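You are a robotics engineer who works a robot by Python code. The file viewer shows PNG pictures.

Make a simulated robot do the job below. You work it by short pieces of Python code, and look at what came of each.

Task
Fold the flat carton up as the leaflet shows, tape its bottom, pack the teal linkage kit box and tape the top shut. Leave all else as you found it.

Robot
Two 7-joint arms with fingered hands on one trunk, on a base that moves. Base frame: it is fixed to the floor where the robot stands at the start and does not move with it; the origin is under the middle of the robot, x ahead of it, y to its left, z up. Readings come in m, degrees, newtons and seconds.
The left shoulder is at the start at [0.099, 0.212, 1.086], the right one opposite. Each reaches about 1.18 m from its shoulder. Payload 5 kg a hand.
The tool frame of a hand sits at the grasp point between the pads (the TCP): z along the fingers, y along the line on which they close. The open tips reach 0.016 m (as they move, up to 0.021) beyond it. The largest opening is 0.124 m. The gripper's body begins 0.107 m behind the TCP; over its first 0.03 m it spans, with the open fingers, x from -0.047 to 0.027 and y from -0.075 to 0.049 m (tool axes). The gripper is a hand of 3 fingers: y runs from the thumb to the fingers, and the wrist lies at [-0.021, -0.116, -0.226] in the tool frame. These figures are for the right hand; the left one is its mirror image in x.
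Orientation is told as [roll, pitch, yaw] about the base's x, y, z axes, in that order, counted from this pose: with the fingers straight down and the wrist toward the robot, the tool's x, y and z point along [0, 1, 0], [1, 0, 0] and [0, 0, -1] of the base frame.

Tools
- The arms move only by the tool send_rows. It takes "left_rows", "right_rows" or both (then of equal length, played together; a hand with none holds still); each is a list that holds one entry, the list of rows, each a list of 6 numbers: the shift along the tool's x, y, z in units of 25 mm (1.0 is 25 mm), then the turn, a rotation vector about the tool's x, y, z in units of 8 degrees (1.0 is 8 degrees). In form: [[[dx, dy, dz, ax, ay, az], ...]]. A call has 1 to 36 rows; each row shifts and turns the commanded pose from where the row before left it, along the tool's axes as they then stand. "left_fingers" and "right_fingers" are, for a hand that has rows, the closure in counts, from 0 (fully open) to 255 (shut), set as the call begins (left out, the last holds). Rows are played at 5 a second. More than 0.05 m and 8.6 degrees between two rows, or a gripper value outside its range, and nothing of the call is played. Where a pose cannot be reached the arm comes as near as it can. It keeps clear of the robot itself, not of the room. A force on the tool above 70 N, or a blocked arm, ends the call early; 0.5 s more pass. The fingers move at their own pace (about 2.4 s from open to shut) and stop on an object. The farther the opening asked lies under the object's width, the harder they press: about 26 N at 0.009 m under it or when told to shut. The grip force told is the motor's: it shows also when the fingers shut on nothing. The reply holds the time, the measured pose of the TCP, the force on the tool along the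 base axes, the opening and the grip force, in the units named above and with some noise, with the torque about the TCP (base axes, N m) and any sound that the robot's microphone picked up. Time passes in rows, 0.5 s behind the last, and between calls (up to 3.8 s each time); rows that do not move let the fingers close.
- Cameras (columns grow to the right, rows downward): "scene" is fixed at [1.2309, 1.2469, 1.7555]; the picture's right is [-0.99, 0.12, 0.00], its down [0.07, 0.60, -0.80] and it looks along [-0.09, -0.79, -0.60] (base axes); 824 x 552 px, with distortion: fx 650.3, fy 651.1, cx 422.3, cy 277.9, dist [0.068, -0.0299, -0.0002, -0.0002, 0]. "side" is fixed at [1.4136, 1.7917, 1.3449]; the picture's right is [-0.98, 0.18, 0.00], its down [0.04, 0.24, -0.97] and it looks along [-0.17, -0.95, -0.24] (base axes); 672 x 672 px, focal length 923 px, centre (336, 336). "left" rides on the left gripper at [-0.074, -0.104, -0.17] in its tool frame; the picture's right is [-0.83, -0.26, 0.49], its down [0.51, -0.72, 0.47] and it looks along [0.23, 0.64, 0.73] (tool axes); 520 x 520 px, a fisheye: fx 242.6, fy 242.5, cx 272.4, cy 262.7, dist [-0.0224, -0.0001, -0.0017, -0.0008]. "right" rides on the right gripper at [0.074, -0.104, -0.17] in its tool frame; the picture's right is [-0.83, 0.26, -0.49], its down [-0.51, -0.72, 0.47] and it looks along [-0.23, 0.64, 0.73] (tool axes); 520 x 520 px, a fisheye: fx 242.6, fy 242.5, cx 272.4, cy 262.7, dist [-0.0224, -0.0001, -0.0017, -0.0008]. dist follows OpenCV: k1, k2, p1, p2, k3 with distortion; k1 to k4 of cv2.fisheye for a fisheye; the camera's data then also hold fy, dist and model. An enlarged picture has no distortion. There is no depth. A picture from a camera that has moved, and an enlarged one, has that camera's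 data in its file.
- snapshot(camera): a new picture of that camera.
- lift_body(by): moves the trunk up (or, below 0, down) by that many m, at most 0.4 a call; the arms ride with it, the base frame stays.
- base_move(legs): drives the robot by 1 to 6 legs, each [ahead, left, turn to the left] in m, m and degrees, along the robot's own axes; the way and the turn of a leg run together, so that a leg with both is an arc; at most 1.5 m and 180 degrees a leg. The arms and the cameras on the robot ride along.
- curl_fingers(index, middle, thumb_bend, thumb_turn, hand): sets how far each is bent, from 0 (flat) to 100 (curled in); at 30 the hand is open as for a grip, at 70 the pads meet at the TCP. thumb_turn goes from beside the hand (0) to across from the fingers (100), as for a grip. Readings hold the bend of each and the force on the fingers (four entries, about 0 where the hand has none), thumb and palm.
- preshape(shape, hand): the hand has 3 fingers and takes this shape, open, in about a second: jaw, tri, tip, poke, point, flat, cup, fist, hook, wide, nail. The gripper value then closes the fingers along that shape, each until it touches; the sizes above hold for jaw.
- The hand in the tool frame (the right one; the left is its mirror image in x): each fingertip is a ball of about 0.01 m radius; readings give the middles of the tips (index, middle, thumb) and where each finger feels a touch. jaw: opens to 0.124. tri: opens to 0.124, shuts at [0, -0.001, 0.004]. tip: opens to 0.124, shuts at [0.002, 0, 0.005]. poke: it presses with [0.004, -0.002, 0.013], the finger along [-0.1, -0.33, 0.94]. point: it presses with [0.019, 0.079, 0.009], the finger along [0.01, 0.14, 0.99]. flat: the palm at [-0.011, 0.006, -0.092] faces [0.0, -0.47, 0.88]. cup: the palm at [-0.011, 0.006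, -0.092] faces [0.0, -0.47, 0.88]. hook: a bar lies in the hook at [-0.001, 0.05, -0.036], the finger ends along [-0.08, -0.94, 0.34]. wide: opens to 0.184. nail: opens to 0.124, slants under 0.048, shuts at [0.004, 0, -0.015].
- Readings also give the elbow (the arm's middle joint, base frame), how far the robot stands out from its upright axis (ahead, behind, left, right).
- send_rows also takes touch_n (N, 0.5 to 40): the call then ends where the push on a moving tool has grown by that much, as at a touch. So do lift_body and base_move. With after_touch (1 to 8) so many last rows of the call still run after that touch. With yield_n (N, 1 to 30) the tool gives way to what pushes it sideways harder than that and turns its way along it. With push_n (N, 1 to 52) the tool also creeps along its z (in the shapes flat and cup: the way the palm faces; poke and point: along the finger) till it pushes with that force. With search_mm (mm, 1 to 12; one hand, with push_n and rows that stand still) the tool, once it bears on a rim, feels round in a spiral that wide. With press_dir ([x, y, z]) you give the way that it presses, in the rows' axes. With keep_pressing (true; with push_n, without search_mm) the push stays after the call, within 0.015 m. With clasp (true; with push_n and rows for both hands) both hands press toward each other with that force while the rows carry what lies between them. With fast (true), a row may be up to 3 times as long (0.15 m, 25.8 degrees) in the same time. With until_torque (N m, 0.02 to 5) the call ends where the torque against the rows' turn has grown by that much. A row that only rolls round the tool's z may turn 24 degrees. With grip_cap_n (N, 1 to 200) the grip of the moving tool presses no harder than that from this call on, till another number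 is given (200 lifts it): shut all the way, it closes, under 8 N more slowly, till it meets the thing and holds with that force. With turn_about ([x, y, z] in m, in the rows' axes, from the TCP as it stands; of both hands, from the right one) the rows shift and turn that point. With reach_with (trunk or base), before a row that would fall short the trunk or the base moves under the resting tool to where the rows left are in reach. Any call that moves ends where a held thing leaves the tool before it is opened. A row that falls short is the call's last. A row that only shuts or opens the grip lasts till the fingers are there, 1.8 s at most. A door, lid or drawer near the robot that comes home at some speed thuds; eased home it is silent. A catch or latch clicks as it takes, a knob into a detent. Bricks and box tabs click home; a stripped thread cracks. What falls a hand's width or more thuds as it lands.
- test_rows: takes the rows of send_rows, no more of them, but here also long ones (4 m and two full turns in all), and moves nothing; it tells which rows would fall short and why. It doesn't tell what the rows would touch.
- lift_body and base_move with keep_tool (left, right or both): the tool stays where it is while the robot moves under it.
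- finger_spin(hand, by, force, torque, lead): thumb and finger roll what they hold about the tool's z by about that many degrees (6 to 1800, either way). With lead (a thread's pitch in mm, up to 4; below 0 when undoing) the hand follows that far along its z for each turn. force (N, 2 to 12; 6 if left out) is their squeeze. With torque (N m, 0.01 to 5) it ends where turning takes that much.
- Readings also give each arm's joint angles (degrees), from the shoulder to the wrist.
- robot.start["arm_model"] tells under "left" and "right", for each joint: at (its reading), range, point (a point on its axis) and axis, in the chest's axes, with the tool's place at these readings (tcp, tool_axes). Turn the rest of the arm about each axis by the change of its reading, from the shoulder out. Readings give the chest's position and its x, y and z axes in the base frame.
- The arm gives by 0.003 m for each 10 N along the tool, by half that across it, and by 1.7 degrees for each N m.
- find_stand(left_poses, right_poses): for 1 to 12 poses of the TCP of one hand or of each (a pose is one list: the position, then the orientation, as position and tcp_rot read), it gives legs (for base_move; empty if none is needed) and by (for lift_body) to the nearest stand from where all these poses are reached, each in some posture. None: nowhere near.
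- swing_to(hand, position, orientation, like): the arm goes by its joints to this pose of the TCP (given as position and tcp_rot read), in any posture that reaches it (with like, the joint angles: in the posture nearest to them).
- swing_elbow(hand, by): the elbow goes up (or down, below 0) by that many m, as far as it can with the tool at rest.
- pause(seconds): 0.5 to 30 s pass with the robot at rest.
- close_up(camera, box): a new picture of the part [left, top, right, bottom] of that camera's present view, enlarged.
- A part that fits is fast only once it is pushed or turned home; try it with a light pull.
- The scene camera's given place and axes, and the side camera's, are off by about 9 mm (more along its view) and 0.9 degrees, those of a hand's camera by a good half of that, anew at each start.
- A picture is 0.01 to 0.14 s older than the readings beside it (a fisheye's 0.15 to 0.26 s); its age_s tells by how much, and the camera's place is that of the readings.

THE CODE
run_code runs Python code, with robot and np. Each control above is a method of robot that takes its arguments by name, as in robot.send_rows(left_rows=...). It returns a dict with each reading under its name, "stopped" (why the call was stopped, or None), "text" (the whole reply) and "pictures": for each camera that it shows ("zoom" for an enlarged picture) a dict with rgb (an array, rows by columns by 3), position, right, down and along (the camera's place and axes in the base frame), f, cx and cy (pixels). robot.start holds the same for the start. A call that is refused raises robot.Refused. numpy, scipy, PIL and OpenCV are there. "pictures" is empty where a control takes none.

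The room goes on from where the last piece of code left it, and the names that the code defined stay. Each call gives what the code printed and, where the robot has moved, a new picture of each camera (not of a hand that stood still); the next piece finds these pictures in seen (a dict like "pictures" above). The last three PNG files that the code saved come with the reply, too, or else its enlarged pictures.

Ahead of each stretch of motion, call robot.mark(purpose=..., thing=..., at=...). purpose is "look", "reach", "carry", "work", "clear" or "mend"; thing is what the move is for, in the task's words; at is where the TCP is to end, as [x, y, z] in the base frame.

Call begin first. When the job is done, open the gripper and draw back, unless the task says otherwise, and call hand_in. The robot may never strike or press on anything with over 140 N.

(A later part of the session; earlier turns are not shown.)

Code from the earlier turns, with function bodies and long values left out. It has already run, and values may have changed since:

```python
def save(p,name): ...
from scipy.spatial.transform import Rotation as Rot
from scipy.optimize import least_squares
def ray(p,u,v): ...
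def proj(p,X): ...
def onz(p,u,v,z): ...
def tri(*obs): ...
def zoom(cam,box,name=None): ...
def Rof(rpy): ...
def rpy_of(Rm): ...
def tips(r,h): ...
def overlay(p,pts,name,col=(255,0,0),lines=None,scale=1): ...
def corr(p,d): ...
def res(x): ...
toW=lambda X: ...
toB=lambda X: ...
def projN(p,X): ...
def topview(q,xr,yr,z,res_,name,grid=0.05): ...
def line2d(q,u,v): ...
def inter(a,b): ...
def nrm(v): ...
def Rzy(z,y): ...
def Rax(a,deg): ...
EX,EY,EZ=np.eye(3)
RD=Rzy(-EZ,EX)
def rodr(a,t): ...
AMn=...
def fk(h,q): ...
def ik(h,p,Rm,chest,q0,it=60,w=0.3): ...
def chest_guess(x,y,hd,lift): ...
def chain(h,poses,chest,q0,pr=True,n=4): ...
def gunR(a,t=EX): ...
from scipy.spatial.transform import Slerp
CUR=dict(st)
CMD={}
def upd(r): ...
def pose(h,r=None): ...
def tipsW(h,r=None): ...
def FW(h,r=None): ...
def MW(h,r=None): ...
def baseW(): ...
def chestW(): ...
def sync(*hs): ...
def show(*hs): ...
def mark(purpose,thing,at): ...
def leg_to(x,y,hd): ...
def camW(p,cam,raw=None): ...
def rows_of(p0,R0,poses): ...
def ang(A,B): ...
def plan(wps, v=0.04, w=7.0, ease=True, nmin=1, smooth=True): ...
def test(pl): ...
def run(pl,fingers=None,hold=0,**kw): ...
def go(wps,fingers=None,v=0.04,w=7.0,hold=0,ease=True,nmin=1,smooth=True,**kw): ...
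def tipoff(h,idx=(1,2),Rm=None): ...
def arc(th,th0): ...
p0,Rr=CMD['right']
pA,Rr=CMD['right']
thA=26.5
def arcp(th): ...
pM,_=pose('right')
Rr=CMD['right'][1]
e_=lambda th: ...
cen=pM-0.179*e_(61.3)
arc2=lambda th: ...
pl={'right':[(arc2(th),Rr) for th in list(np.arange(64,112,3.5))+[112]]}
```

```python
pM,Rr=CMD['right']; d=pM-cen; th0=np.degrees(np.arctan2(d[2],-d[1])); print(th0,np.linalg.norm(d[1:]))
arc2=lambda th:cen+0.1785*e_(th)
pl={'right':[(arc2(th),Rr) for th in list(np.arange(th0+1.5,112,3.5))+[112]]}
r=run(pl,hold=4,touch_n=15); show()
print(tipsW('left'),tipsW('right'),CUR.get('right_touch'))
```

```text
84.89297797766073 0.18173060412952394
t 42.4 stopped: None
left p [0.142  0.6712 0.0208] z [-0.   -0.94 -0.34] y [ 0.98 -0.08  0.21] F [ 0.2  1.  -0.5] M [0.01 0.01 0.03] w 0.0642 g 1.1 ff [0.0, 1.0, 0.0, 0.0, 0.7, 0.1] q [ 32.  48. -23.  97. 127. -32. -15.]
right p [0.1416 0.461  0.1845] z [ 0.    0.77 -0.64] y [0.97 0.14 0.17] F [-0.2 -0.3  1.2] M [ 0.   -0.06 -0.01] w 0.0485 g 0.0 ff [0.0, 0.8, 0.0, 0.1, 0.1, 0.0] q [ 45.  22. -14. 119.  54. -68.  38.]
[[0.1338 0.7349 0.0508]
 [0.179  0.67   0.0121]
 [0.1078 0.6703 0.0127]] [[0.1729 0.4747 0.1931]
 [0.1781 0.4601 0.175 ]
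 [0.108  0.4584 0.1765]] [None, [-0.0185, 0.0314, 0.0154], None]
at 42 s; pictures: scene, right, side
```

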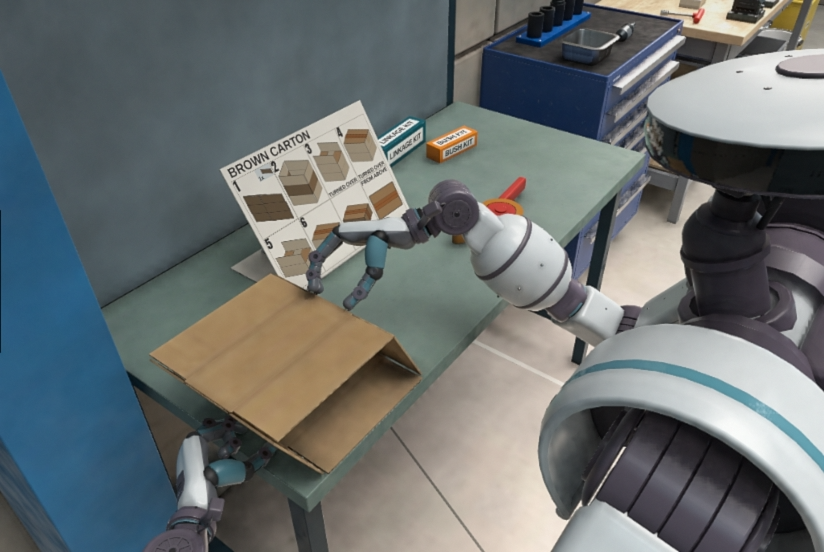

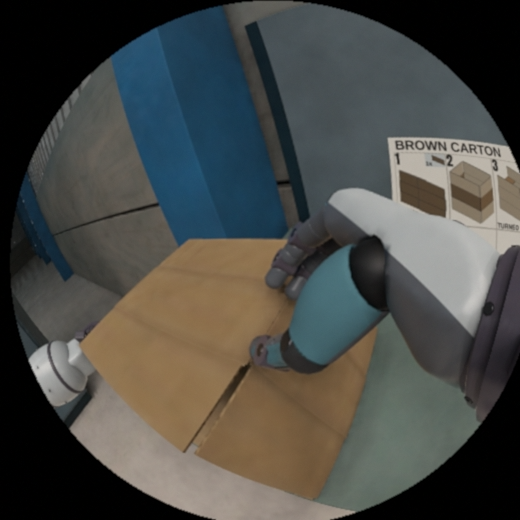

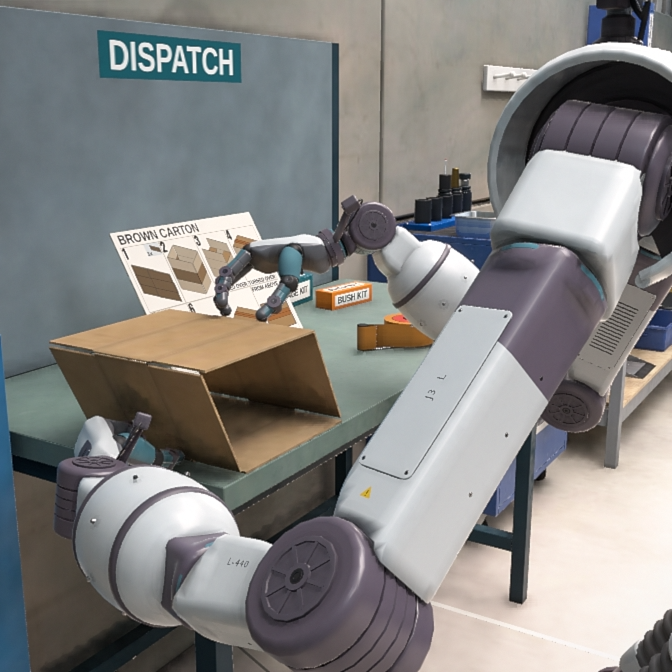

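```python
mark('clear','flat carton',arc2(78))
pl={'right':[(arc2(th),Rr) for th in [110,106,101,96,91,86,81,78]]}
r=run(pl,hold=3); show()
print(tipsW('left'),tipsW('right'),CUR.get('right_touch'))
za=zoom('side',[60,280,370,490],'a.png')
```

```text
t 44.7 stopped: None
left p [0.142  0.6709 0.0208] z [-0.   -0.94 -0.34] y [ 0.98 -0.08  0.21] F [ 0.2 -0.5  0. ] M [-0.03  0.03 -0.01] w 0.0642 g 0.0 ff [0.0, 0.1, 0.0, 0.1, 0.2, 0.0] q [ 32.  47. -23.  97. 127. -32. -16.]
right p [0.1416 0.3552 0.1905] z [ 0.    0.77 -0.64] y [0.97 0.14 0.17] F [ 0.1 -0.1  0.1] M [ 0.01 -0.01  0.  ] w 0.0481 g 0.1 ff [0.0, 0.4, 0.0, 0.0, 0.0, 0.0] q [ 42.  29.  -5. 117.  66. -69.  31.]
[[0.1339 0.7346 0.0508]
 [0.179  0.6684 0.0122]
 [0.1078 0.67   0.0127]] [[0.1729 0.3689 0.1991]
 [0.1784 0.3543 0.182 ]
 [0.108  0.3526 0.1825]] [None, [-0.0094, 0.0324, 0.0159], None]
at 45 s; pictures: scene, right, side, a.png
```

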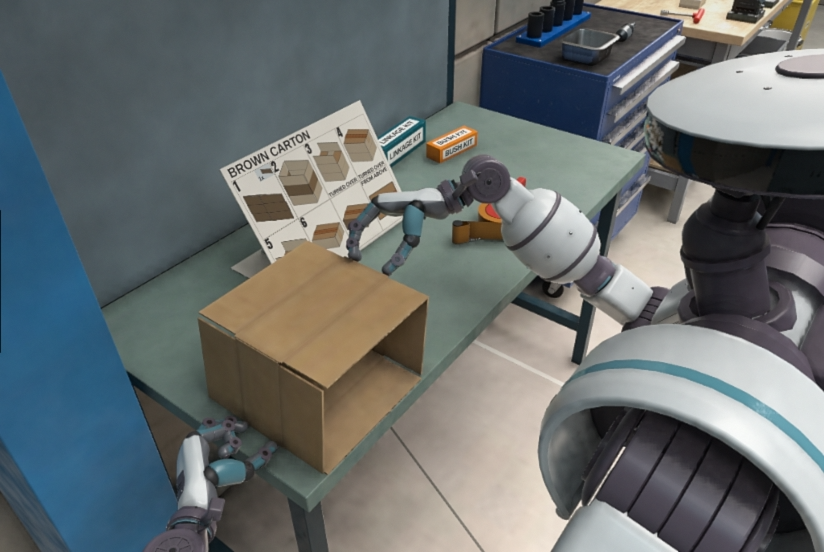

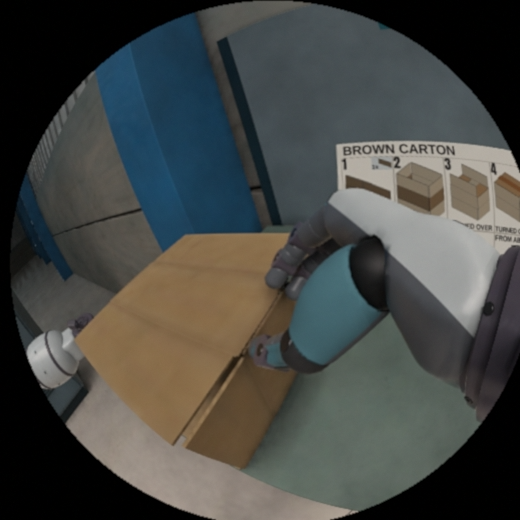

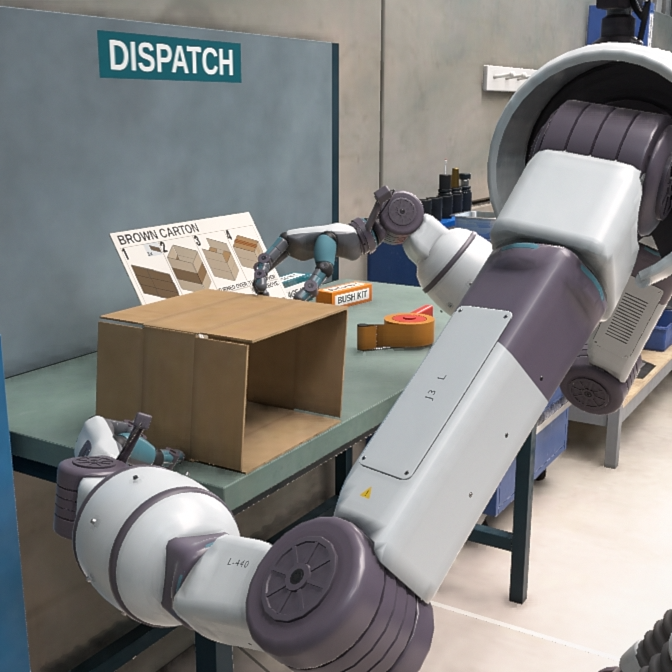

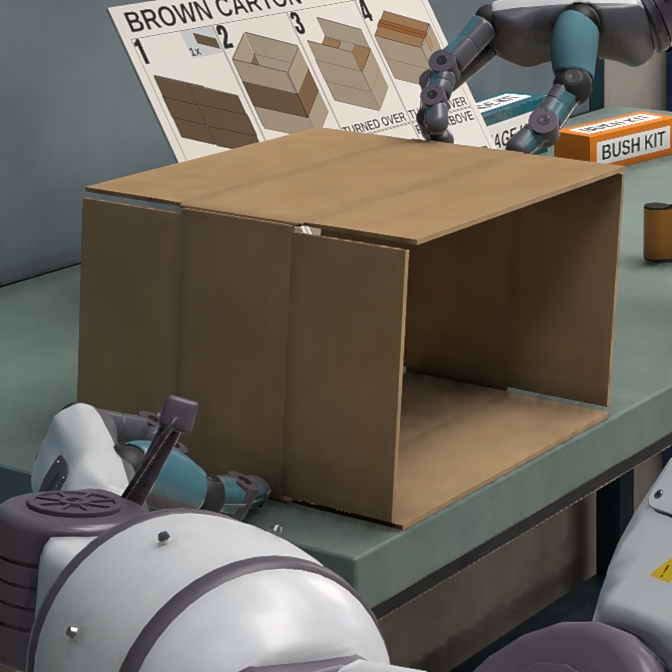

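```python
arc2=lambda th:cen+0.177*e_(th)
pL,RL0=CMD['left']; print(pL,pose('left')[0])
ths=[81,86,92,98,103,107,110,113,116,119,122,125,128,131,133.5,135,135,135]
Lp=[(pL,RL0)]*6+[(pL+[0,d,0.003*min(1,d/0.02)],RL0) for d in(0.006,0.018,0.034,0.052)]
sv=CMD['left']; CMD['left']=Lp[-1]
tail=plan({'left':[([0.05,0.80,0.03],Rax(EZ,25)@RL0)]},nmin=8,ease=False)['left']; CMD['left']=sv
pl={'right':[(arc2(t),Rr) for t in ths],'left':Lp+tail[:8]}
print(len(pl['left']),len(ths))
mark('work','flat carton',arc2(135))
if test(pl):
    r=run(pl); show(); print(tipsW('right'),CUR.get('right_touch'))
```

```text
[0.1429 0.6686 0.0181] [0.142  0.6709 0.0208]
18 18
18 rows: every row is in reach
t 48.8 stopped: None
left p [0.0504 0.8027 0.033 ] z [ 0.39 -0.86 -0.34] y [0.92 0.34 0.2 ] F [ 0.6  0.2 -0.2] M [ 0.01  0.01 -0.06] w 0.0642 g 0.1 ff [0.2, 0.1, 0.0, 0.0, 0.0, 0.0] q [ -3.  52.   3. 114. 133. -11. -20.]
right p [0.1412 0.5187 0.1416] z [ 0.    0.77 -0.64] y [0.97 0.14 0.17] F [-0.1 -0.1  1.1] M [ 0.04 -0.03 -0.01] w 0.0481 g 0.1 ff [0.1, 0.7, 0.0, 0.0, 0.0, 0.0] q [ 43.  17. -19. 117.  47. -64.  38.]
[[0.1724 0.5324 0.1502]
 [0.1769 0.5182 0.1326]
 [0.1076 0.5161 0.1336]] [None, [-0.0215, 0.0304, 0.0162], None]
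at 49 s; pictures: scene, right, left, side
```

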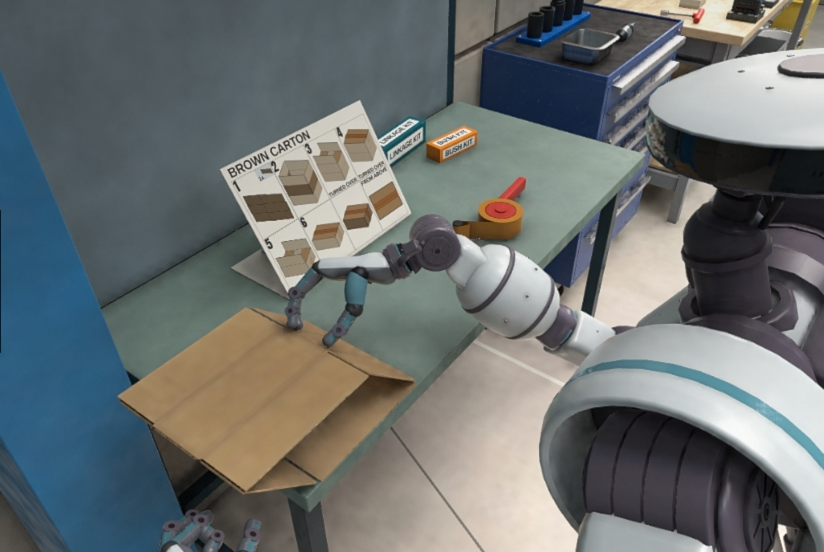

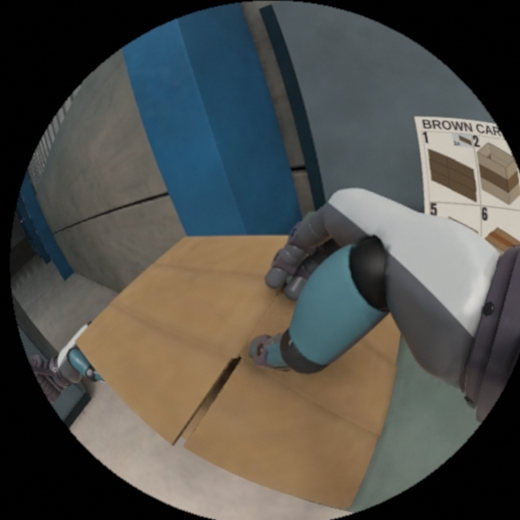

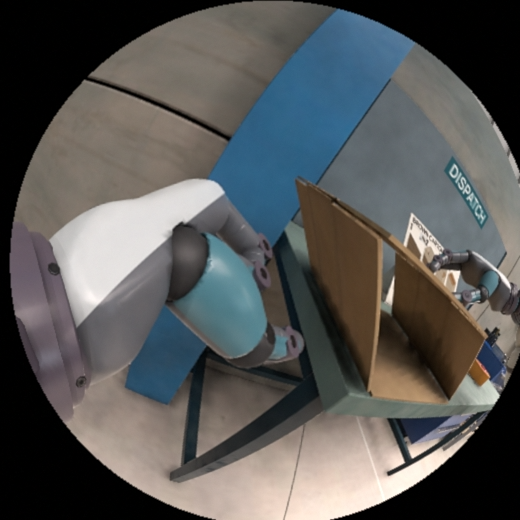

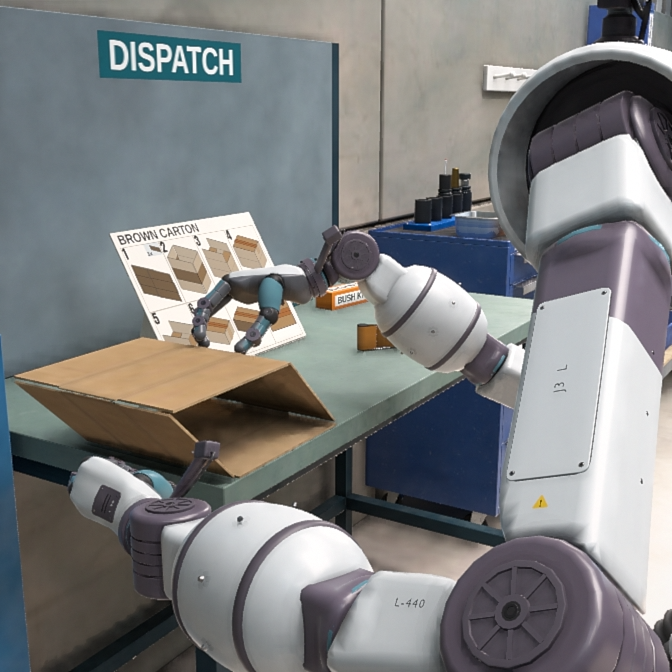

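```python
mark('clear','flat carton',arc2(80))
pl={'right':[(arc2(t)+[0,0,0.002*(135-t)/55],Rr) for t in [133,129,123,116,109,102,95,89,84,81]]}
r=run(pl,hold=2); show('right')
za=zoom('scene',[150,210,450,490],'a.png')
```

```text
t 51.3 stopped: None
right p [0.1405 0.3674 0.1939] z [-0.    0.77 -0.64] y [0.97 0.14 0.17] F [ 0.3 -0.4  1. ] M [-0.02 -0.02 -0.01] w 0.0481 g 0.1 ff [0.0, 0.4, 0.0, 0.0, 0.0, 0.1] q [ 43.  28.  -6. 118.  65. -69.  33.]
at 51 s; pictures: scene, right, side, a.png
```

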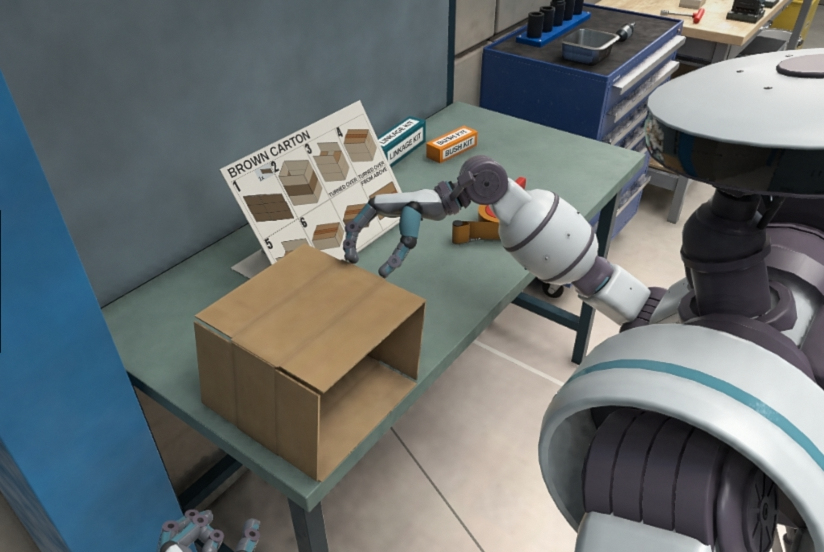

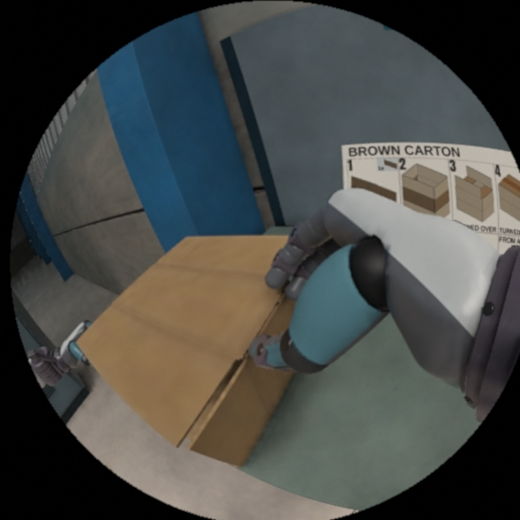

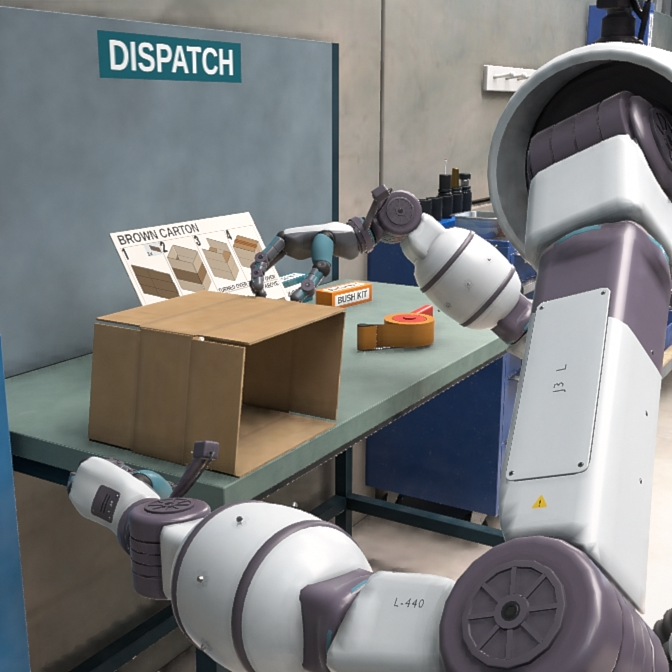

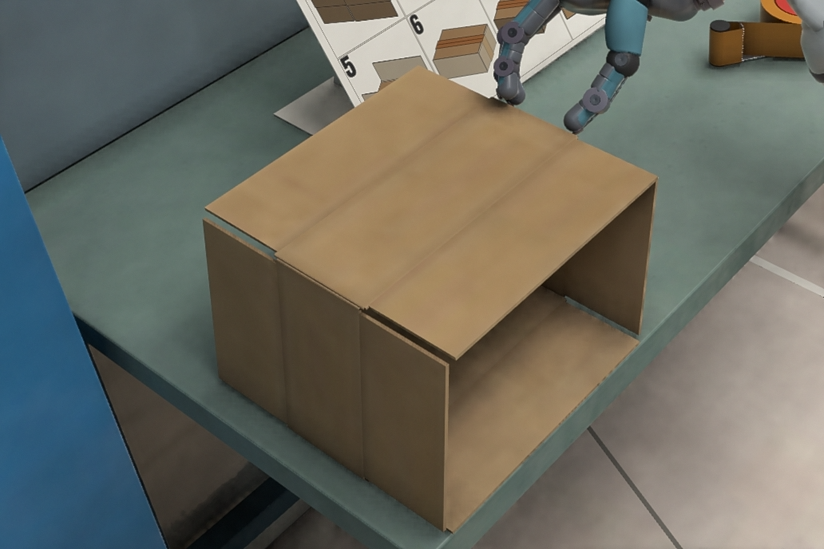

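```python
p0,_=CMD['right']
mark('clear','flat carton',p0+[0,-0.035,0.012])
r=go({'right':[(p0+[0,-0.006,0.006],Rr),(p0+[0,-0.035,0.008],Rr)]},v=0.006,hold=3); show('right')
za=zoom('scene',[150,210,450,490],'a.png')
```

```text
t 53.8 stopped: None
right p [0.1411 0.3315 0.2021] z [-0.    0.77 -0.64] y [0.97 0.14 0.17] F [-0.2 -0.6  0.1] M [-0.01  0.01 -0.01] w 0.0481 g 0.0 ff [0.0, 0.0, 0.0, 0.0, 0.0, 0.1] q [ 42.  30.  -3. 117.  69. -70.  30.]
at 54 s; pictures: scene, right, side, a.png
```

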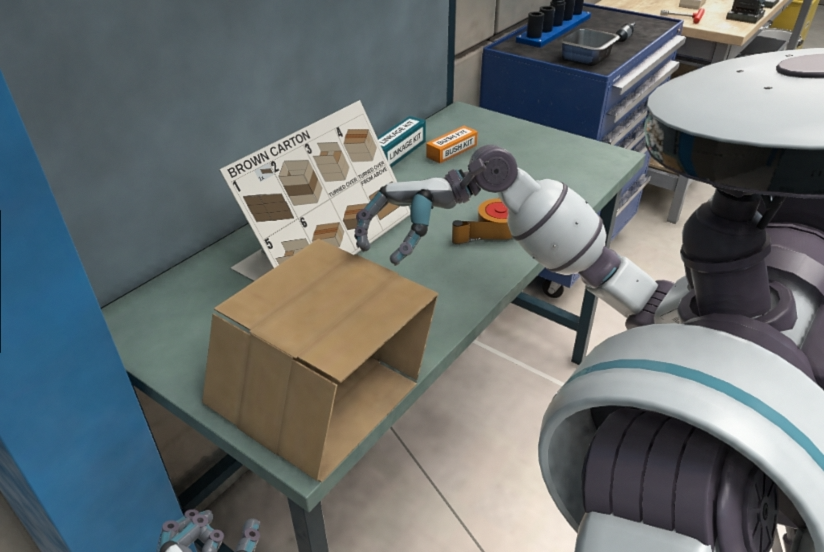

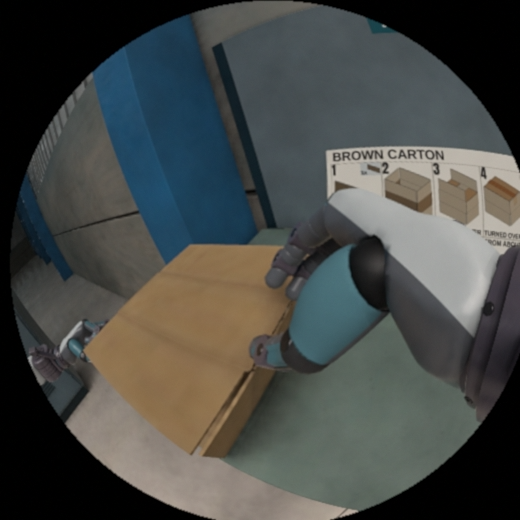

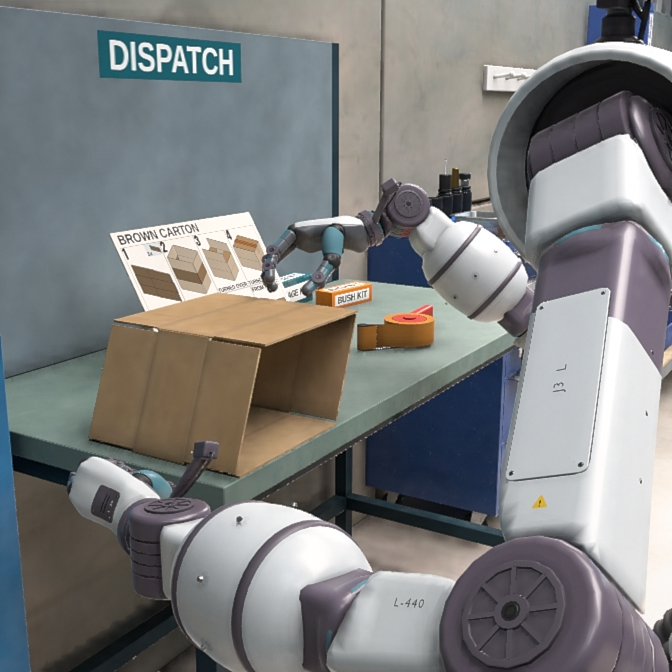

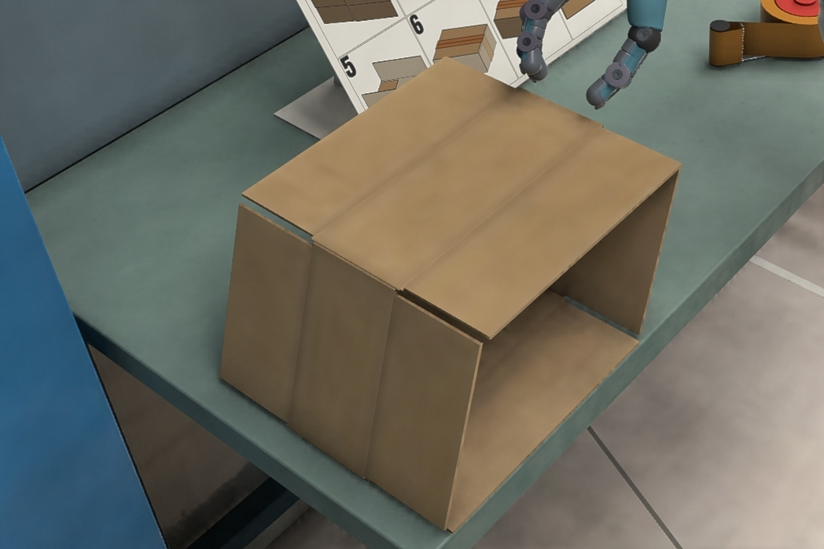

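```python
q=camW(za,'scene')
def tubepts(x):
    X0,Y0,yaw,th,Lc,Wc=x; Rz=Rax(EZ,yaw); o=np.array([X0,Y0,0.0]); s=np.array([0,-np.cos(np.radians(th)),np.sin(np.radians(th))])*Wc
    hx=0.1425; g=0.004
    P_=[[-hx,-g,0.003],[-hx,-Lc+g,0.003],s+[-hx,-g,0.003],s+[-hx,-Lc+g,0.003],s+[hx,-g,0.003],s+[hx,-Lc+g,0.003]]
    return np.array(P_,float)@Rz.T+o
uv=np.array([(450,531),(638,342),(489,337),(681,165),(243,195),(443,57)],float)
sol=least_squares(lambda x:(projN(q,tubepts(x))-uv).ravel(),[0.145,0.67,0,65,0.26,0.18]); print(sol.x,np.abs(sol.fun).max())
TB=sol.x
ch=chestW(); th=TB[3]; Rz=Rax(EZ,TB[2])
sdir=Rz@np.array([0,-np.cos(np.radians(th)),np.sin(np.radians(th))]); ndir=Rz@np.array([0,np.sin(np.radians(th)),np.cos(np.radians(th))]); xdir=Rz@EX
pLs=np.array([TB[0],TB[1],0.0015])+sdir*TB[5]/2-xdir*0.1395; pRs=pLs-Rz@EY*TB[4]
print(pLs,pRs)
for bx in(0,-0.1):
  for tilt in(0,15):
    c2=(ch[0]+[bx,0,0],ch[1]); zt=xdir*np.cos(np.radians(tilt))-sdir*np.sin(np.radians(tilt)); Rp=Rzy(zt,ndir); print('bx',bx,'tilt',tilt)
    chain('left',[('pre',pLs-0.03*xdir,Rp),('pinch',pLs+0.035*xdir,Rp)],c2,CUR['left_joint angles'],n=8)
    chain('right',[('mid',[0.0,0.27,0.2],Rzy([1,0.3,-0.5],[0,0,1])),('pre',pRs-0.03*xdir,Rp),('pinch',pRs+0.035*xdir,Rp)],c2,CUR['right_joint angles'],n=8)
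```

```text
[ 0.1471  0.6685  0.0045 68.0269  0.2613  0.1809] 1.4409627667722589
[0.0076 0.6346 0.0854] [0.0076 0.3733 0.0854]
bx 0 tilt 0
l pre [  0.  10. -29. 125.  77.  65. -23.] err 0.000 mg 19 elb [-0.63  0.76 -0.02] wr [-0.25  0.54  0.02]
l pinch [  9.   9. -28. 120.  83.  64. -25.] err 0.000 mg 24 elb [-0.56  0.76 -0.04] wr [-0.18  0.54  0.02]
r mid [ -2.  25.   6. 144.  24. -15.   5.] err 0.005 mg 0 elb [-0.63  0.07  0.03] wr [-0.24  0.18  0.19]
r pre [ -3.  31. -16. 133. -16.   7. -37.] err 0.000 mg 11 elb [-0.63  0.04  0.04] wr [-0.25  0.26  0.06]
r pinch [  7.  31. -19. 127. -14.   5. -35.] err 0.000 mg 17 elb [-0.56  0.04  0.02] wr [-0.18  0.26  0.06]
bx 0 tilt 15
l pre [  4.   9. -33. 130.  90.  74. -45.] err 0.000 mg 14 elb [-0.6   0.76 -0.03] wr [-0.25  0.51  0.08]
l pinch [ 10.   5. -29. 124.  94.  70. -47.] err 0.000 mg 20 elb [-0.55  0.72 -0.04] wr [-0.18  0.51  0.08]
r mid [ -2.  25.   6. 144.  24. -15.   5.] err 0.005 mg 0 elb [-0.63  0.07  0.03] wr [-0.24  0.18  0.19]
r pre [  4.  45. -21. 138.  -5.  -6. -28.] err 0.000 mg 6 elb [-0.57 -0.05  0.09] wr [-0.23  0.24  0.12]
r pinch [ 15.  45. -26. 132.  -2.  -8. -26.] err 0.000 mg 12 elb [-0.5  -0.06  0.08] wr [-0.17  0.24  0.12]
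bx -0.1 tilt 0
l pre [ 13.  10. -29. 117.  85.  65. -26.] err 0.000 mg 27 elb [-0.62  0.76 -0.04] wr [-0.25  0.54  0.02]
l pinch [ 20.   9. -27. 110.  88.  63. -27.] err 0.000 mg 32 elb [-0.56  0.75 -0.05] wr [-0.18  0.54  0.02]
r mid [ 13.  26.   1. 134.  23. -19.   6.] err 0.000 mg 10 elb [-0.62  0.06  0.  ] wr [-0.24  0.18  0.19]
r pre [ 12.  32. -20. 124. -14.   4. -33.] err 0.000 mg 20 elb [-0.63  0.03  0.02] wr [-0.25  0.26  0.06]
r pinch [ 21.  31. -23. 117. -13.   4. -31.] err 0.000 mg 27 elb [-0.56  0.04  0.01] wr [-0.18  0.26  0.06]
bx -0.1 tilt 15
l pre [ 16.   9. -31. 121.  98.  74. -47.] err 0.000 mg 23 elb [-0.6   0.75 -0.05] wr [-0.25  0.51  0.08]
l pinch [ 21.   4. -27. 115. 100.  69. -48.] err 0.000 mg 27 elb [-0.55  0.72 -0.05] wr [-0.18  0.51  0.08]
r mid [ 13.  26.   1. 134.  23. -19.   6.] err 0.000 mg 10 elb [-0.62  0.06  0.  ] wr [-0.24  0.18  0.19]
r pre [ 21.  46. -28. 128.  -1.  -8. -25.] err 0.000 mg 16 elb [-0.57 -0.06  0.08] wr [-0.23  0.24  0.12]
r pinch [ 31.  45. -34. 121.   1.  -7. -24.] err 0.000 mg 23 elb [-0.5  -0.05  0.09] wr [-0.17  0.24  0.12]
at 54 s; pictures: none, as the robot has not moved
```

```python
def handsph(h,c=0):
    s=c/255; S_=[]
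    def I(a,b,d): return np.array([np.interp(s,[0,0.61,1],[a[k],b[k],d[k]]) for k in range(2)])
    def seg(a,b,r,n=3):
        for t in np.linspace(0,1,n): S_.append(np.r_[np.array(a)*(1-t)+np.array(b)*t,r])
    for xf in(0.009,-0.016):
        J=[np.array([0.036,-0.115]),I((.076,-.06),(.062,-.052),(.052,-.05)),I((.078,-.02),(.05,-.015),(.03,-.012)),I((.071,.004),(.034,.005),(.01,.005))]
        J=[np.r_[xf,j] for j in J]
        seg(J[0],J[1],0.014,5); seg(J[1],J[2],0.012,4); seg(J[2],J[3],0.0105,3)
    J=[np.array([-0.037,-0.12]),I((-.055,-.07),(-.06,-.055),(-.05,-.055)),I((-.063,-.03),(-.05,-.022),(-.032,-.018)),I((-.072,.002),(-.035,.004),(-.011,.004))]
    J=[np.r_[0,j] for j in J]
    seg(J[0],J[1],0.02,4); seg(J[1],J[2],0.014,3); seg(J[2],J[3],0.011,3)
    seg((-0.005,0.02,-0.12),(-0.012,-0.08,-0.18),0.03,5); S_.append(np.r_[-0.021,-0.116,-0.226,0.055])
    seg((0.074,-0.104,-0.17),(0.0,-0.1,-0.19),0.02,3)
    S_=np.array(S_)
    if h=='left': S_[:,0]*=-1
    return S_
def box(c,half,Rm=np.eye(3)): return (np.array(c,float),np.array(half,float),Rm)
def bdist(B,P_):
    d=np.abs((P_-B[0])@B[2])-B[1]; return np.linalg.norm(np.maximum(d,0),axis=-1)+np.minimum(d.max(-1),0)
ENV={'table':box([0.327,0,-0.025],[0.327,0.702,0.025]),'leaf':box([0.433,0.163,0.135],[0.003,0.21,0.152],Rax(EY,30)),'leafbase':box([0.46,0.163,0.003],[0.1,0.21,0.003]),
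'wall':box([0.70,0,0.4],[0.04,0.7,0.6]),'pillar':box([0.5,0.87,0.3],[0.15,0.15,1]),'cab':box([0.43,-1.2,-0.3],[0.28,0.31,0.425]),
'bush':box([0.465,-0.393,0.0225],[0.027,0.08,0.0225],Rax(EZ,-9.2)),'teal':box([0.582,-0.285,0.035],[0.0275,0.11,0.035],Rax(EZ,4.4)),
'gunroll':box([0.143,-0.121,0.03],[0.054,0.054,0.03]),'gunrl':box([0.18,-0.03,0.028],[0.03,0.03,0.028]),'gunh':box([0.169,-0.24,0.028],[0.01,0.06,0.016],Rax(EZ,3.8))}
def carton(o,Rm,th=90,fa=(0,0,0,0),fb=(0,0,0,0),Lc=0.2613,Wc=0.181):
    # own axes: x long, y across, z along the tube; o centre; flaps a at +z, b at -z; order: +x end, -x end, +y side, -y side
    ex=np.array([1,0,0.]); ey=np.array([np.cos(np.radians(th)),np.sin(np.radians(th)),0]); out={}
    for nm,c,d,ln,hh,i in[('+x',ex*Lc/2,ey,Wc,0.0483,0),('-x',-ex*Lc/2,ey,Wc,0.0483,1),('+y',ey*Wc/2,ex,Lc,0.0513,2),('-y',-ey*Wc/2,ex,Lc,0.0513,3)]:
        n=np.cross(d,EZ); n=n*np.sign(n@c)
        out['w'+nm]=box(o+Rm@c,[ln/2,0.0015,hh],Rm@np.c_[d,n,EZ])
        for sg,f,k in[(1,fa,'a'),(-1,fb,'b')]:
            a=np.radians(f[i]); u=sg*EZ*np.cos(a)-n*np.sin(a)
            out[k+nm]=box(o+Rm@(c+sg*hh*EZ+u*0.0455),[ln/2-0.004,0.0015,0.0455],Rm@np.c_[d,np.cross(u,d),u])
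    return out
def clear(pl,obs,cl,chest=None,skip=(),q0=None,pr=True):
    out={}
    for h in pl:
        S_=handsph(h,cl[h]); best={}; q=(q0 or {}).get(h,CUR[h+'_joint angles']); mgs=[]
        for i,(p,Rm) in enumerate(pl[h]):
            P_=p+S_[:,:3]@Rm.T; rr=S_[:,3]
            if chest is not False:
                q,err,pts,mg=ik(h,p,Rm,chest or chestW(),q,it=14,w=0.05); mgs.append((round(float(mg)),round(float(err),3),i))
                d=nrm(pts[3]-pts[5]); P_=np.vstack([P_,pts[5]+0.12*d,pts[5]+0.18*d,pts[3]]); rr=np.r_[rr,0.085,0.085,0.08]
            for k,B in (obs(i) if callable(obs) else obs).items():
                if k in skip: continue
                d=bdist(B,P_)-rr; j=int(d.argmin())
                if k not in best or d[j]<best[k][0]: best[k]=(round(float(d[j]),3),i,j)
        if pr: print(h,sorted([(v,k) for k,v in best.items()])[:5],'margin',min(mgs) if mgs else None,'maxerr',max(m[1] for m in mgs) if mgs else None,np.round(q))
        out[h]=q
    return out
def handgap(pl,cl):
    A,B=handsph('left',cl['left']),handsph('right',cl['right']); g=[]
    for (p,Rm),(p2,R2_) in zip(pl['left'],pl['right']):
        a=p+A[:,:3]@Rm.T;b=p2+B[:,:3]@R2_.T; g.append((np.linalg.norm(a[:,None]-b[None],axis=-1)-A[:,3:]-B[:,3][None]).min())
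    return round(float(min(g)),3),int(np.argmin(g))
def drawboxes(q,Bs,name,scale=1,pts=()):
    ln=[]
    for c,hf,Rm in Bs:
        k=int(np.argmin(hf)); i,j=[a for a in range(3) if a!=k]
        C_=[c+Rm[:,i]*hf[i]*a+Rm[:,j]*hf[j]*b for a,b in[(1,1),(1,-1),(-1,-1),(-1,1)]]; ln+=[(C_[n],C_[(n+1)%4]) for n in range(4)]
    overlay(q,pts,name,lines=ln,scale=scale)
Rc=np.c_[-EY,EZ,-EX]; oc=np.array([TB[0],TB[1],0.0015])-EY*TB[4]/2+sdir*TB[5]/2
CT=carton(oc,Rc,68)
drawboxes(q,CT.values(),'a.png')
RpL=Rzy(EX,ndir); RpR=Rzy(EX*np.cos(np.radians(12))-sdir*np.sin(np.radians(12)),ndir)
def mid(A,B,t): return Slerp([0,1],Rot.from_matrix([A,B]))(t).as_matrix()
Rm1=Rzy([1,0.35,-0.35],[0,-0.2,1])
print(ang(Rr,RpR),ang(Rr,Rm1),ang(Rm1,RpR))
pl=plan({'left':[([-0.03,0.76,0.06],mid(CMD['left'][1],RpL,0.45)),([-0.035,0.68,0.08],mid(CMD['left'][1],RpL,0.9)),(pLs-0.03*EX,RpL)],
 'right':[([0.06,0.22,0.14],Rm1),([-0.025,0.27,0.095],mid(Rm1,RpR,0.9)),(pRs-0.03*EX,RpR)]})
clear(pl,{**ENV,**CT},{'left':150,'right':150}); print(handgap(pl,{'left':150,'right':150})); test(pl)
```

```text
120.62205865341544 68.5114768245311 76.73010013241759
left [((0.028, 22, 33), 'a-x'), ((0.06, 14, 33), 'table'), ((0.062, 24, 33), 'a-y'), ((0.083, 24, 11), 'a+y'), ((0.111, 24, 23), 'w-x')] margin (11, 0.0, 12) maxerr 0.0 [ -7.  -6. -18. 125.  64.  46. -15.]
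right [((0.015, 0, 33), 'w+y'), ((0.015, 22, 23), 'a+x'), ((0.016, 0, 33), 'w+x'), ((0.019, 0, 33), 'a+y'), ((0.026, 0, 23), 'b+y')] margin (7, 0.0, 23) maxerr 0.0 [  1.  40. -19. 137.  14.  -4. -52.]
(0.089, 24)
25 rows: every row is in reach
at 54 s; pictures: scene, side, a.png
```

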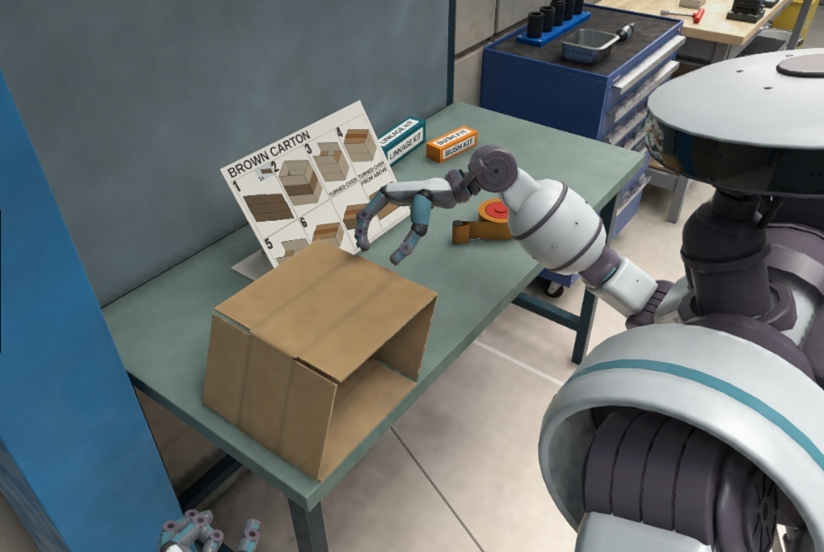

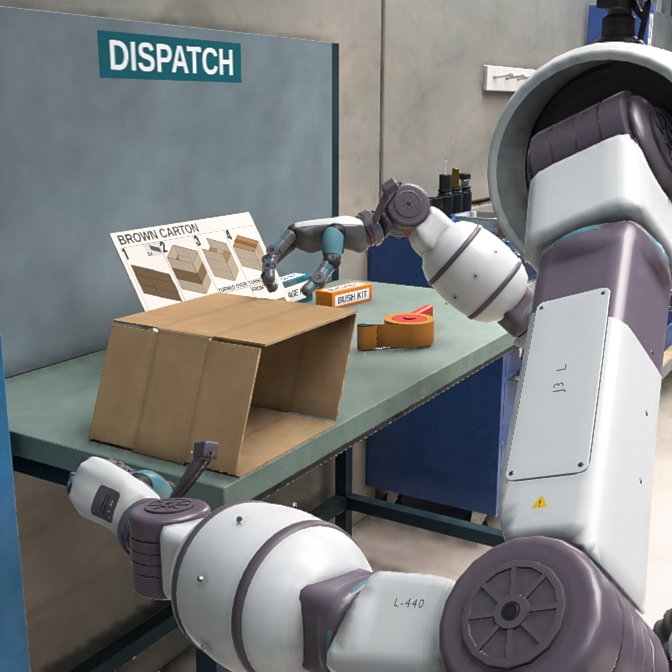

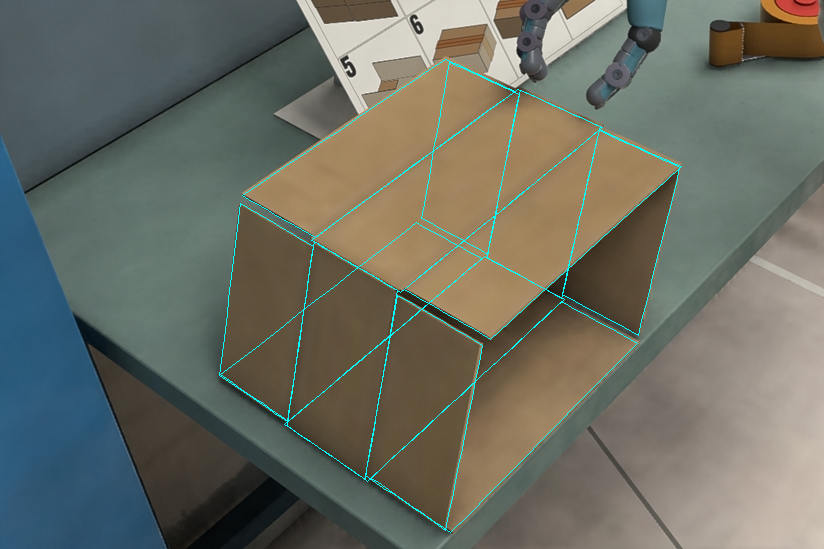

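```python
def flapframe(o,Rm,th,key):
    B=carton(o,Rm,th)[key]; return B[0],B[2]
GR={}
for h,key,p,Rp in[('left','a-x',pLs+0.035*EX,RpL),('right','a+x',pRs+0.035*EX,RpR)]:
    c,F=flapframe(oc,Rc,68,key); GR[h]=(key,F.T@(p-c),F.T@Rp); print(GR[h][1])
def hands_at(o,Rm,th):
    out={}
    for h,(key,d,Rr_) in GR.items():
        c,F=flapframe(o,Rm,th,key); out[h]=(c+F@d,F@Rr_)
    return out
def lowest(o,Rm,th,**k): return min((B[0][2]-np.abs(B[2][2])@B[1]) for B in carton(o,Rm,th,**k).values())
def seq(states):
    H=[hands_at(*s) for s in states]; return {h:[a[h] for a in H] for h in GR}
states=[]
for s in np.linspace(0,1,19)[1:]:
    th=68+22*min(1,s*3); ph=90*np.clip((s-0.12)/0.88,0,1); Rm=Rax(EY,ph)@Rc
    o=np.array([oc[0]-0.045*ph/90,oc[1],0.0]); o[2]=-lowest(o,Rm,th)+0.02*min(1,s*5)+0.075*max(0,(s-0.5)*2)
    states.append((o,Rm,th))
print(states[-1][0])
pl2=seq(states)
qq=clear(pl,{**ENV},{'left':150,'right':150},pr=False)
qq=clear(pl2,ENV,{'left':255,'right':255},q0=qq); print(handgap(pl2,{'left':255,'right':255}))
cp,C=chestW(); bx,by,bh=baseW()
def chest_at(x,y,hd=0): 
    cp,C=chestW(); bx,by,bh=baseW(); Rz=Rax(EZ,hd-bh); return Rz@(cp-[bx,by,0])+[x,y,0],Rz@C
for BX in(-0.52,-0.47):
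    st3=[(np.array([0.102+BX+0.536,-0.48,0.237])*(1-s)+s*np.array([0.16,-0.5,0.143]),Rax(EZ,-90*min(1,s*1.3))@Rax(EY,90)@Rc,90) for s in np.linspace(0,1,16)]
    pl3=seq(st3); clear(pl3,ENV,{'left':255,'right':255},chest=chest_at(BX,-0.5),q0=qq); print(handgap(pl3,{'left':255,'right':255}))
```

```text
[ 0.     -0.      0.0107]
[ 0.     -0.      0.0107]
[0.1021 0.504  0.2373]
left [((0.058, 0, 27), 'table'), ((0.227, 17, 4), 'pillar'), ((0.395, 0, 33), 'leaf'), ((0.399, 0, 33), 'leafbase'), ((0.464, 17, 40), 'wall')] margin (0, 0.0, 4) maxerr 0.198 [  73.  -23.    4.  109.   83.  115. -150.]
right [((0.069, 0, 27), 'table'), ((0.232, 14, 45), 'gunroll'), ((0.268, 17, 45), 'gunrl'), ((0.308, 0, 33), 'leaf'), ((0.313, 0, 33), 'leafbase')] margin (0, 0.001, 5) maxerr 0.002 [  91.   35.  -41.   98.  105. -101.  -24.]
(0.089, 6)
left [((0.091, 15, 45), 'table'), ((0.224, 12, 45), 'gunh'), ((0.224, 15, 23), 'bush'), ((0.24, 12, 45), 'gunroll'), ((0.303, 15, 4), 'wall')] margin (0, 0.0, 8) maxerr 0.203 [  69.  -16.   -8.   97.  164.  108. -172.]
right [((0.206, 12, 45), 'cab'), ((0.229, 15, 23), 'table'), ((0.292, 15, 11), 'gunh'), ((0.358, 15, 11), 'gunroll'), ((0.414, 15, 20), 'bush')] margin (5, 0.0, 11) maxerr 0.0 [  92.   38.  -63.  138.   50. -101.   89.]
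(0.089, 4)
left [((0.055, 15, 45), 'table'), ((0.188, 12, 45), 'gunh'), ((0.214, 12, 45), 'gunroll'), ((0.224, 15, 23), 'bush'), ((0.301, 11, 4), 'wall')] margin (0, 0.0, 9) maxerr 0.203 [  65.  -15.  -11.  105.  164.  113. -172.]
right [((0.17, 12, 45), 'cab'), ((0.229, 15, 23), 'table'), ((0.292, 15, 11), 'gunh'), ((0.358, 15, 11), 'gunroll'), ((0.37, 0, 39), 'wall')] margin (0, 0.0, 13) maxerr 0.0 [  93.   38.  -64.  144.   51. -104.   95.]
(0.089, 4)
at 54 s; pictures: none, as the robot has not moved
```

```python
def mkGR(tl,tr,sl,sr):
    G={}
    for h,key,p,t,sg in[('left','a-x',pLs+0.035*EX,tl,sl),('right','a+x',pRs+0.035*EX,tr,sr)]:
        Rp=Rzy(EX*np.cos(np.radians(t))-sdir*np.sin(np.radians(t)),sg*ndir)
        c,F=flapframe(oc,Rc,68,key); G[h]=(key,F.T@(p-c),F.T@Rp)
    return G
rng=np.random.default_rng(0)
def best_ik(h,p,Rm,chest,n=8):
    out=[]
    for k in range(n):
        rg=AMn[h]['rg']; q0=np.array([60,45,-40,100,0,0,0.])+rng.uniform(-1,1,7)*[40,30,50,20,140,80,120]
        q,err,pts,mg=ik(h,p,Rm,chest,np.clip(q0,rg[:,0],rg[:,1]),it=50,w=1.0)
        if err<0.002: out.append((round(mg),np.round(q).tolist()))
    return max(out) if out else None
for nm,a in[('D',(-30,0,1,1)),('A',(0,0,-1,1)),('A-15',(-15,-15,-1,1))]:
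    GR=mkGR(*a); print(nm)
    for lab,s,c in[('lying',(oc,Rc,68),chestW()),('stand',states[-1],chestW())]+[('yaw%d'%y,(np.array([0.16,-0.5,0.143]),Rax(EZ,y)@Rax(EY,90)@Rc,90),chest_at(-0.52,-0.5)) for y in(-45,-70,-90)]:
        H=hands_at(*s); print('  ',lab,[best_ik(h,*H[h],c) for h in H])
```

```text
D
   lying [(39, [15.0, 17.0, -32.0, 105.0, 61.0, 72.0, 15.0]), (17, [37.0, 58.0, -61.0, 127.0, 90.0, 36.0, -125.0])]
   stand [(8, [149.0, 34.0, -115.0, 125.0, -98.0, 107.0, 3.0]), (31, [128.0, 50.0, -93.0, 105.0, -56.0, 66.0, 141.0])]
   yaw-45 [(28, [121.0, 43.0, -99.0, 116.0, -133.0, 82.0, -46.0]), (15, [109.0, 57.0, -79.0, 129.0, -105.0, 64.0, -150.0])]
   yaw-70 [(35, [100.0, 42.0, -73.0, 109.0, 47.0, -72.0, 98.0]), (8, [111.0, 48.0, -81.0, 136.0, 60.0, -82.0, 69.0])]
   yaw-90 [(43, [97.0, 38.0, -68.0, 101.0, 59.0, -62.0, 72.0]), (9, [129.0, 35.0, -99.0, 135.0, -118.0, 87.0, -78.0])]
A
   lying [(7, [52.0, 69.0, -71.0, 137.0, -36.0, -34.0, -18.0]), (17, [9.0, 36.0, -23.0, 127.0, 41.0, 6.0, -88.0])]
   stand [(38, [114.0, 55.0, -74.0, 106.0, 117.0, -76.0, -37.0]), (37, [109.0, 48.0, -67.0, 105.0, 112.0, -78.0, -33.0])]
   yaw-45 [(22, [120.0, 28.0, -97.0, 66.0, -47.0, 93.0, 84.0]), (15, [105.0, 57.0, -75.0, 129.0, 75.0, -66.0, 29.0])]
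   yaw-70 [(7, [122.0, 12.0, -104.0, 47.0, -45.0, 108.0, 58.0]), (8, [118.0, 48.0, -88.0, 136.0, -119.0, 78.0, -109.0])]
   yaw-90 [None, (9, [129.0, 35.0, -99.0, 135.0, -118.0, 88.0, -78.0])]
A-15
   lying [(13, [21.0, 60.0, -40.0, 131.0, -66.0, -17.0, -8.0]), (23, [49.0, 55.0, -79.0, 121.0, -101.0, -55.0, 54.0])]
   stand [(29, [122.0, 61.0, -84.0, 115.0, -70.0, 63.0, 140.0]), (30, [108.0, 52.0, -66.0, 114.0, 102.0, -70.0, -34.0])]
   yaw-45 [(31, [114.0, 36.0, -86.0, 76.0, -52.0, 84.0, 80.0]), (10, [156.0, 44.0, -132.0, 134.0, -118.0, 44.0, -128.0])]
   yaw-70 [(16, [119.0, 21.0, -96.0, 57.0, -45.0, 99.0, 54.0]), (8, [123.0, 40.0, -94.0, 136.0, 58.0, -90.0, 72.0])]
   yaw-90 [(4, [121.0, 8.0, -103.0, 43.0, -44.0, 111.0, 33.0]), (13, [137.0, 25.0, -107.0, 131.0, -111.0, 93.0, -80.0])]
at 54 s; pictures: none, as the robot has not moved
```

```python
def claspR(h,phi,rho=50,tw=4.3):
    sg=1 if h=='right' else -1
    return Rax(EY,phi)@Rax(EX,sg*rho)@RD@Rax(EZ,sg*tw)
tips50={'right':np.array([[.0085,.06,.005],[-.016,.06,.005],[0,-.06,.003]])}; tips50['left']=tips50['right']*[-1,1,1]
RcL,RcR=claspR('left',-50),claspR('right',-50)
print(tips50['left']@RcL.T,'\n',tips50['right']@RcR.T)
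offL=(tips50['left'][[0,2]]@RcL.T).mean(0); offR=(tips50['right'][[0,2]]@RcR.T).mean(0)
cL=np.array([0.147,0.664+0.010,0.091])-offL; cR=np.array([0.147,0.664-0.2643-0.010,0.091])-offR
pl=plan({'left':[([0.12,0.72,0.08],mid(CMD['left'][1],RcL,0.8)),(cL,RcL)],'right':[([0.145,0.295,0.15],mid(Rr,RcR,0.6)),(cR-[0,0.068,0],RcR)]})
qq=clear(pl,{**ENV,**CT},{'left':50,'right':50}); test(pl)
def rigid(H0,c0,states):
    return {h:[(c+Q@(H0[h][0]-c0),Q@H0[h][1]) for c,Q in states] for h in H0}
c0=np.array([0.147,0.532,0.092]); Rc0=Rc
stt=[]
for s in np.linspace(0,1,17)[1:]:
    s=s*s*(3-2*s)*0.6+0.4*s
    Q=Rax(EY,90*np.clip((s-0.1)/0.9,0,1)); c=c0+[0.0*s,0,0]; c[2]=-lowest(np.zeros(3),Q@Rc0,90)+0.025*min(1,s*6)+0.06*max(0,(s-0.45)/0.55)
    stt.append((c,Q))
pl2=rigid({'left':(cL,RcL),'right':(cR,RcR)},c0,stt); print(stt[-1][0])
qq=clear(pl2,ENV,{'left':50,'right':50},q0=qq)
pl3=rigid({'left':(cL,RcL),'right':(cR,RcR)},c0,[(np.array([0.17,-0.5,z]),Rax(EY,90)) for z in(0.22,0.18,0.143)])
qq=clear(pl3,ENV,{'left':50,'right':50},q0=qq,chest=chest_at(-0.54,-0.5))
```

```text
[[ 0.039  -0.0064  0.0462]
 [ 0.0522  0.0093  0.0328]
 [-0.0396 -0.0052 -0.0449]] 
 [[ 0.039   0.0064  0.0462]
 [ 0.0522 -0.0093  0.0328]
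 [-0.0396  0.0052 -0.0449]]
left [((0.01, 8, 33), 'w-x'), ((0.012, 8, 33), 'a-x'), ((0.031, 5, 33), 'table'), ((0.032, 8, 33), 'w-y'), ((0.034, 8, 33), 'a-y')] margin (29, 0.0, 0) maxerr 0.0 [ 19.  35.  -5. 111. 113. -20. -41.]
right [((0.016, 8, 11), 'w+x'), ((0.018, 7, 11), 'b+x'), ((0.019, 6, 11), 'w+y'), ((0.02, 0, 33), 'a+y'), ((0.021, 0, 33), 'a+x')] margin (26, 0.0, 2) maxerr 0.0 [ 21.  16.   5. 111.  90. -37. -31.]
9 rows: every row is in reach
[0.147  0.532  0.2273]
left [((0.039, 0, 33), 'table'), ((0.108, 12, 4), 'pillar'), ((0.359, 0, 11), 'leaf'), ((0.363, 0, 11), 'leafbase'), ((0.419, 12, 4), 'wall')] margin (0, 0.0, 7) maxerr 0.273 [ 142.   58. -132.  102.  135.  -47.   55.]
right [((0.039, 0, 33), 'table'), ((0.186, 0, 23), 'leaf'), ((0.192, 0, 23), 'leafbase'), ((0.22, 0, 39), 'gunrl'), ((0.231, 15, 45), 'gunroll')] margin (4, 0.0, 14) maxerr 0.0 [  63.   21.  -11.  104.   68. -111.   76.]
left [((0.055, 2, 20), 'gunh'), ((0.081, 2, 23), 'table'), ((0.118, 2, 14), 'gunroll'), ((0.202, 2, 4), 'bush'), ((0.206, 2, 34), 'gunrl')] margin (19, 0.0, 0) maxerr 0.0 [ 129.   51. -126.   97.  132.  -41.   55.]
right [((0.079, 2, 43), 'cab'), ((0.081, 2, 23), 'table'), ((0.269, 2, 8), 'bush'), ((0.339, 2, 11), 'gunh'), ((0.397, 0, 4), 'wall')] margin (5, 0.0, 0) maxerr 0.0 [  58.   27.  -12.   97.   69. -103.   66.]
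at 54 s; pictures: scene, side
```

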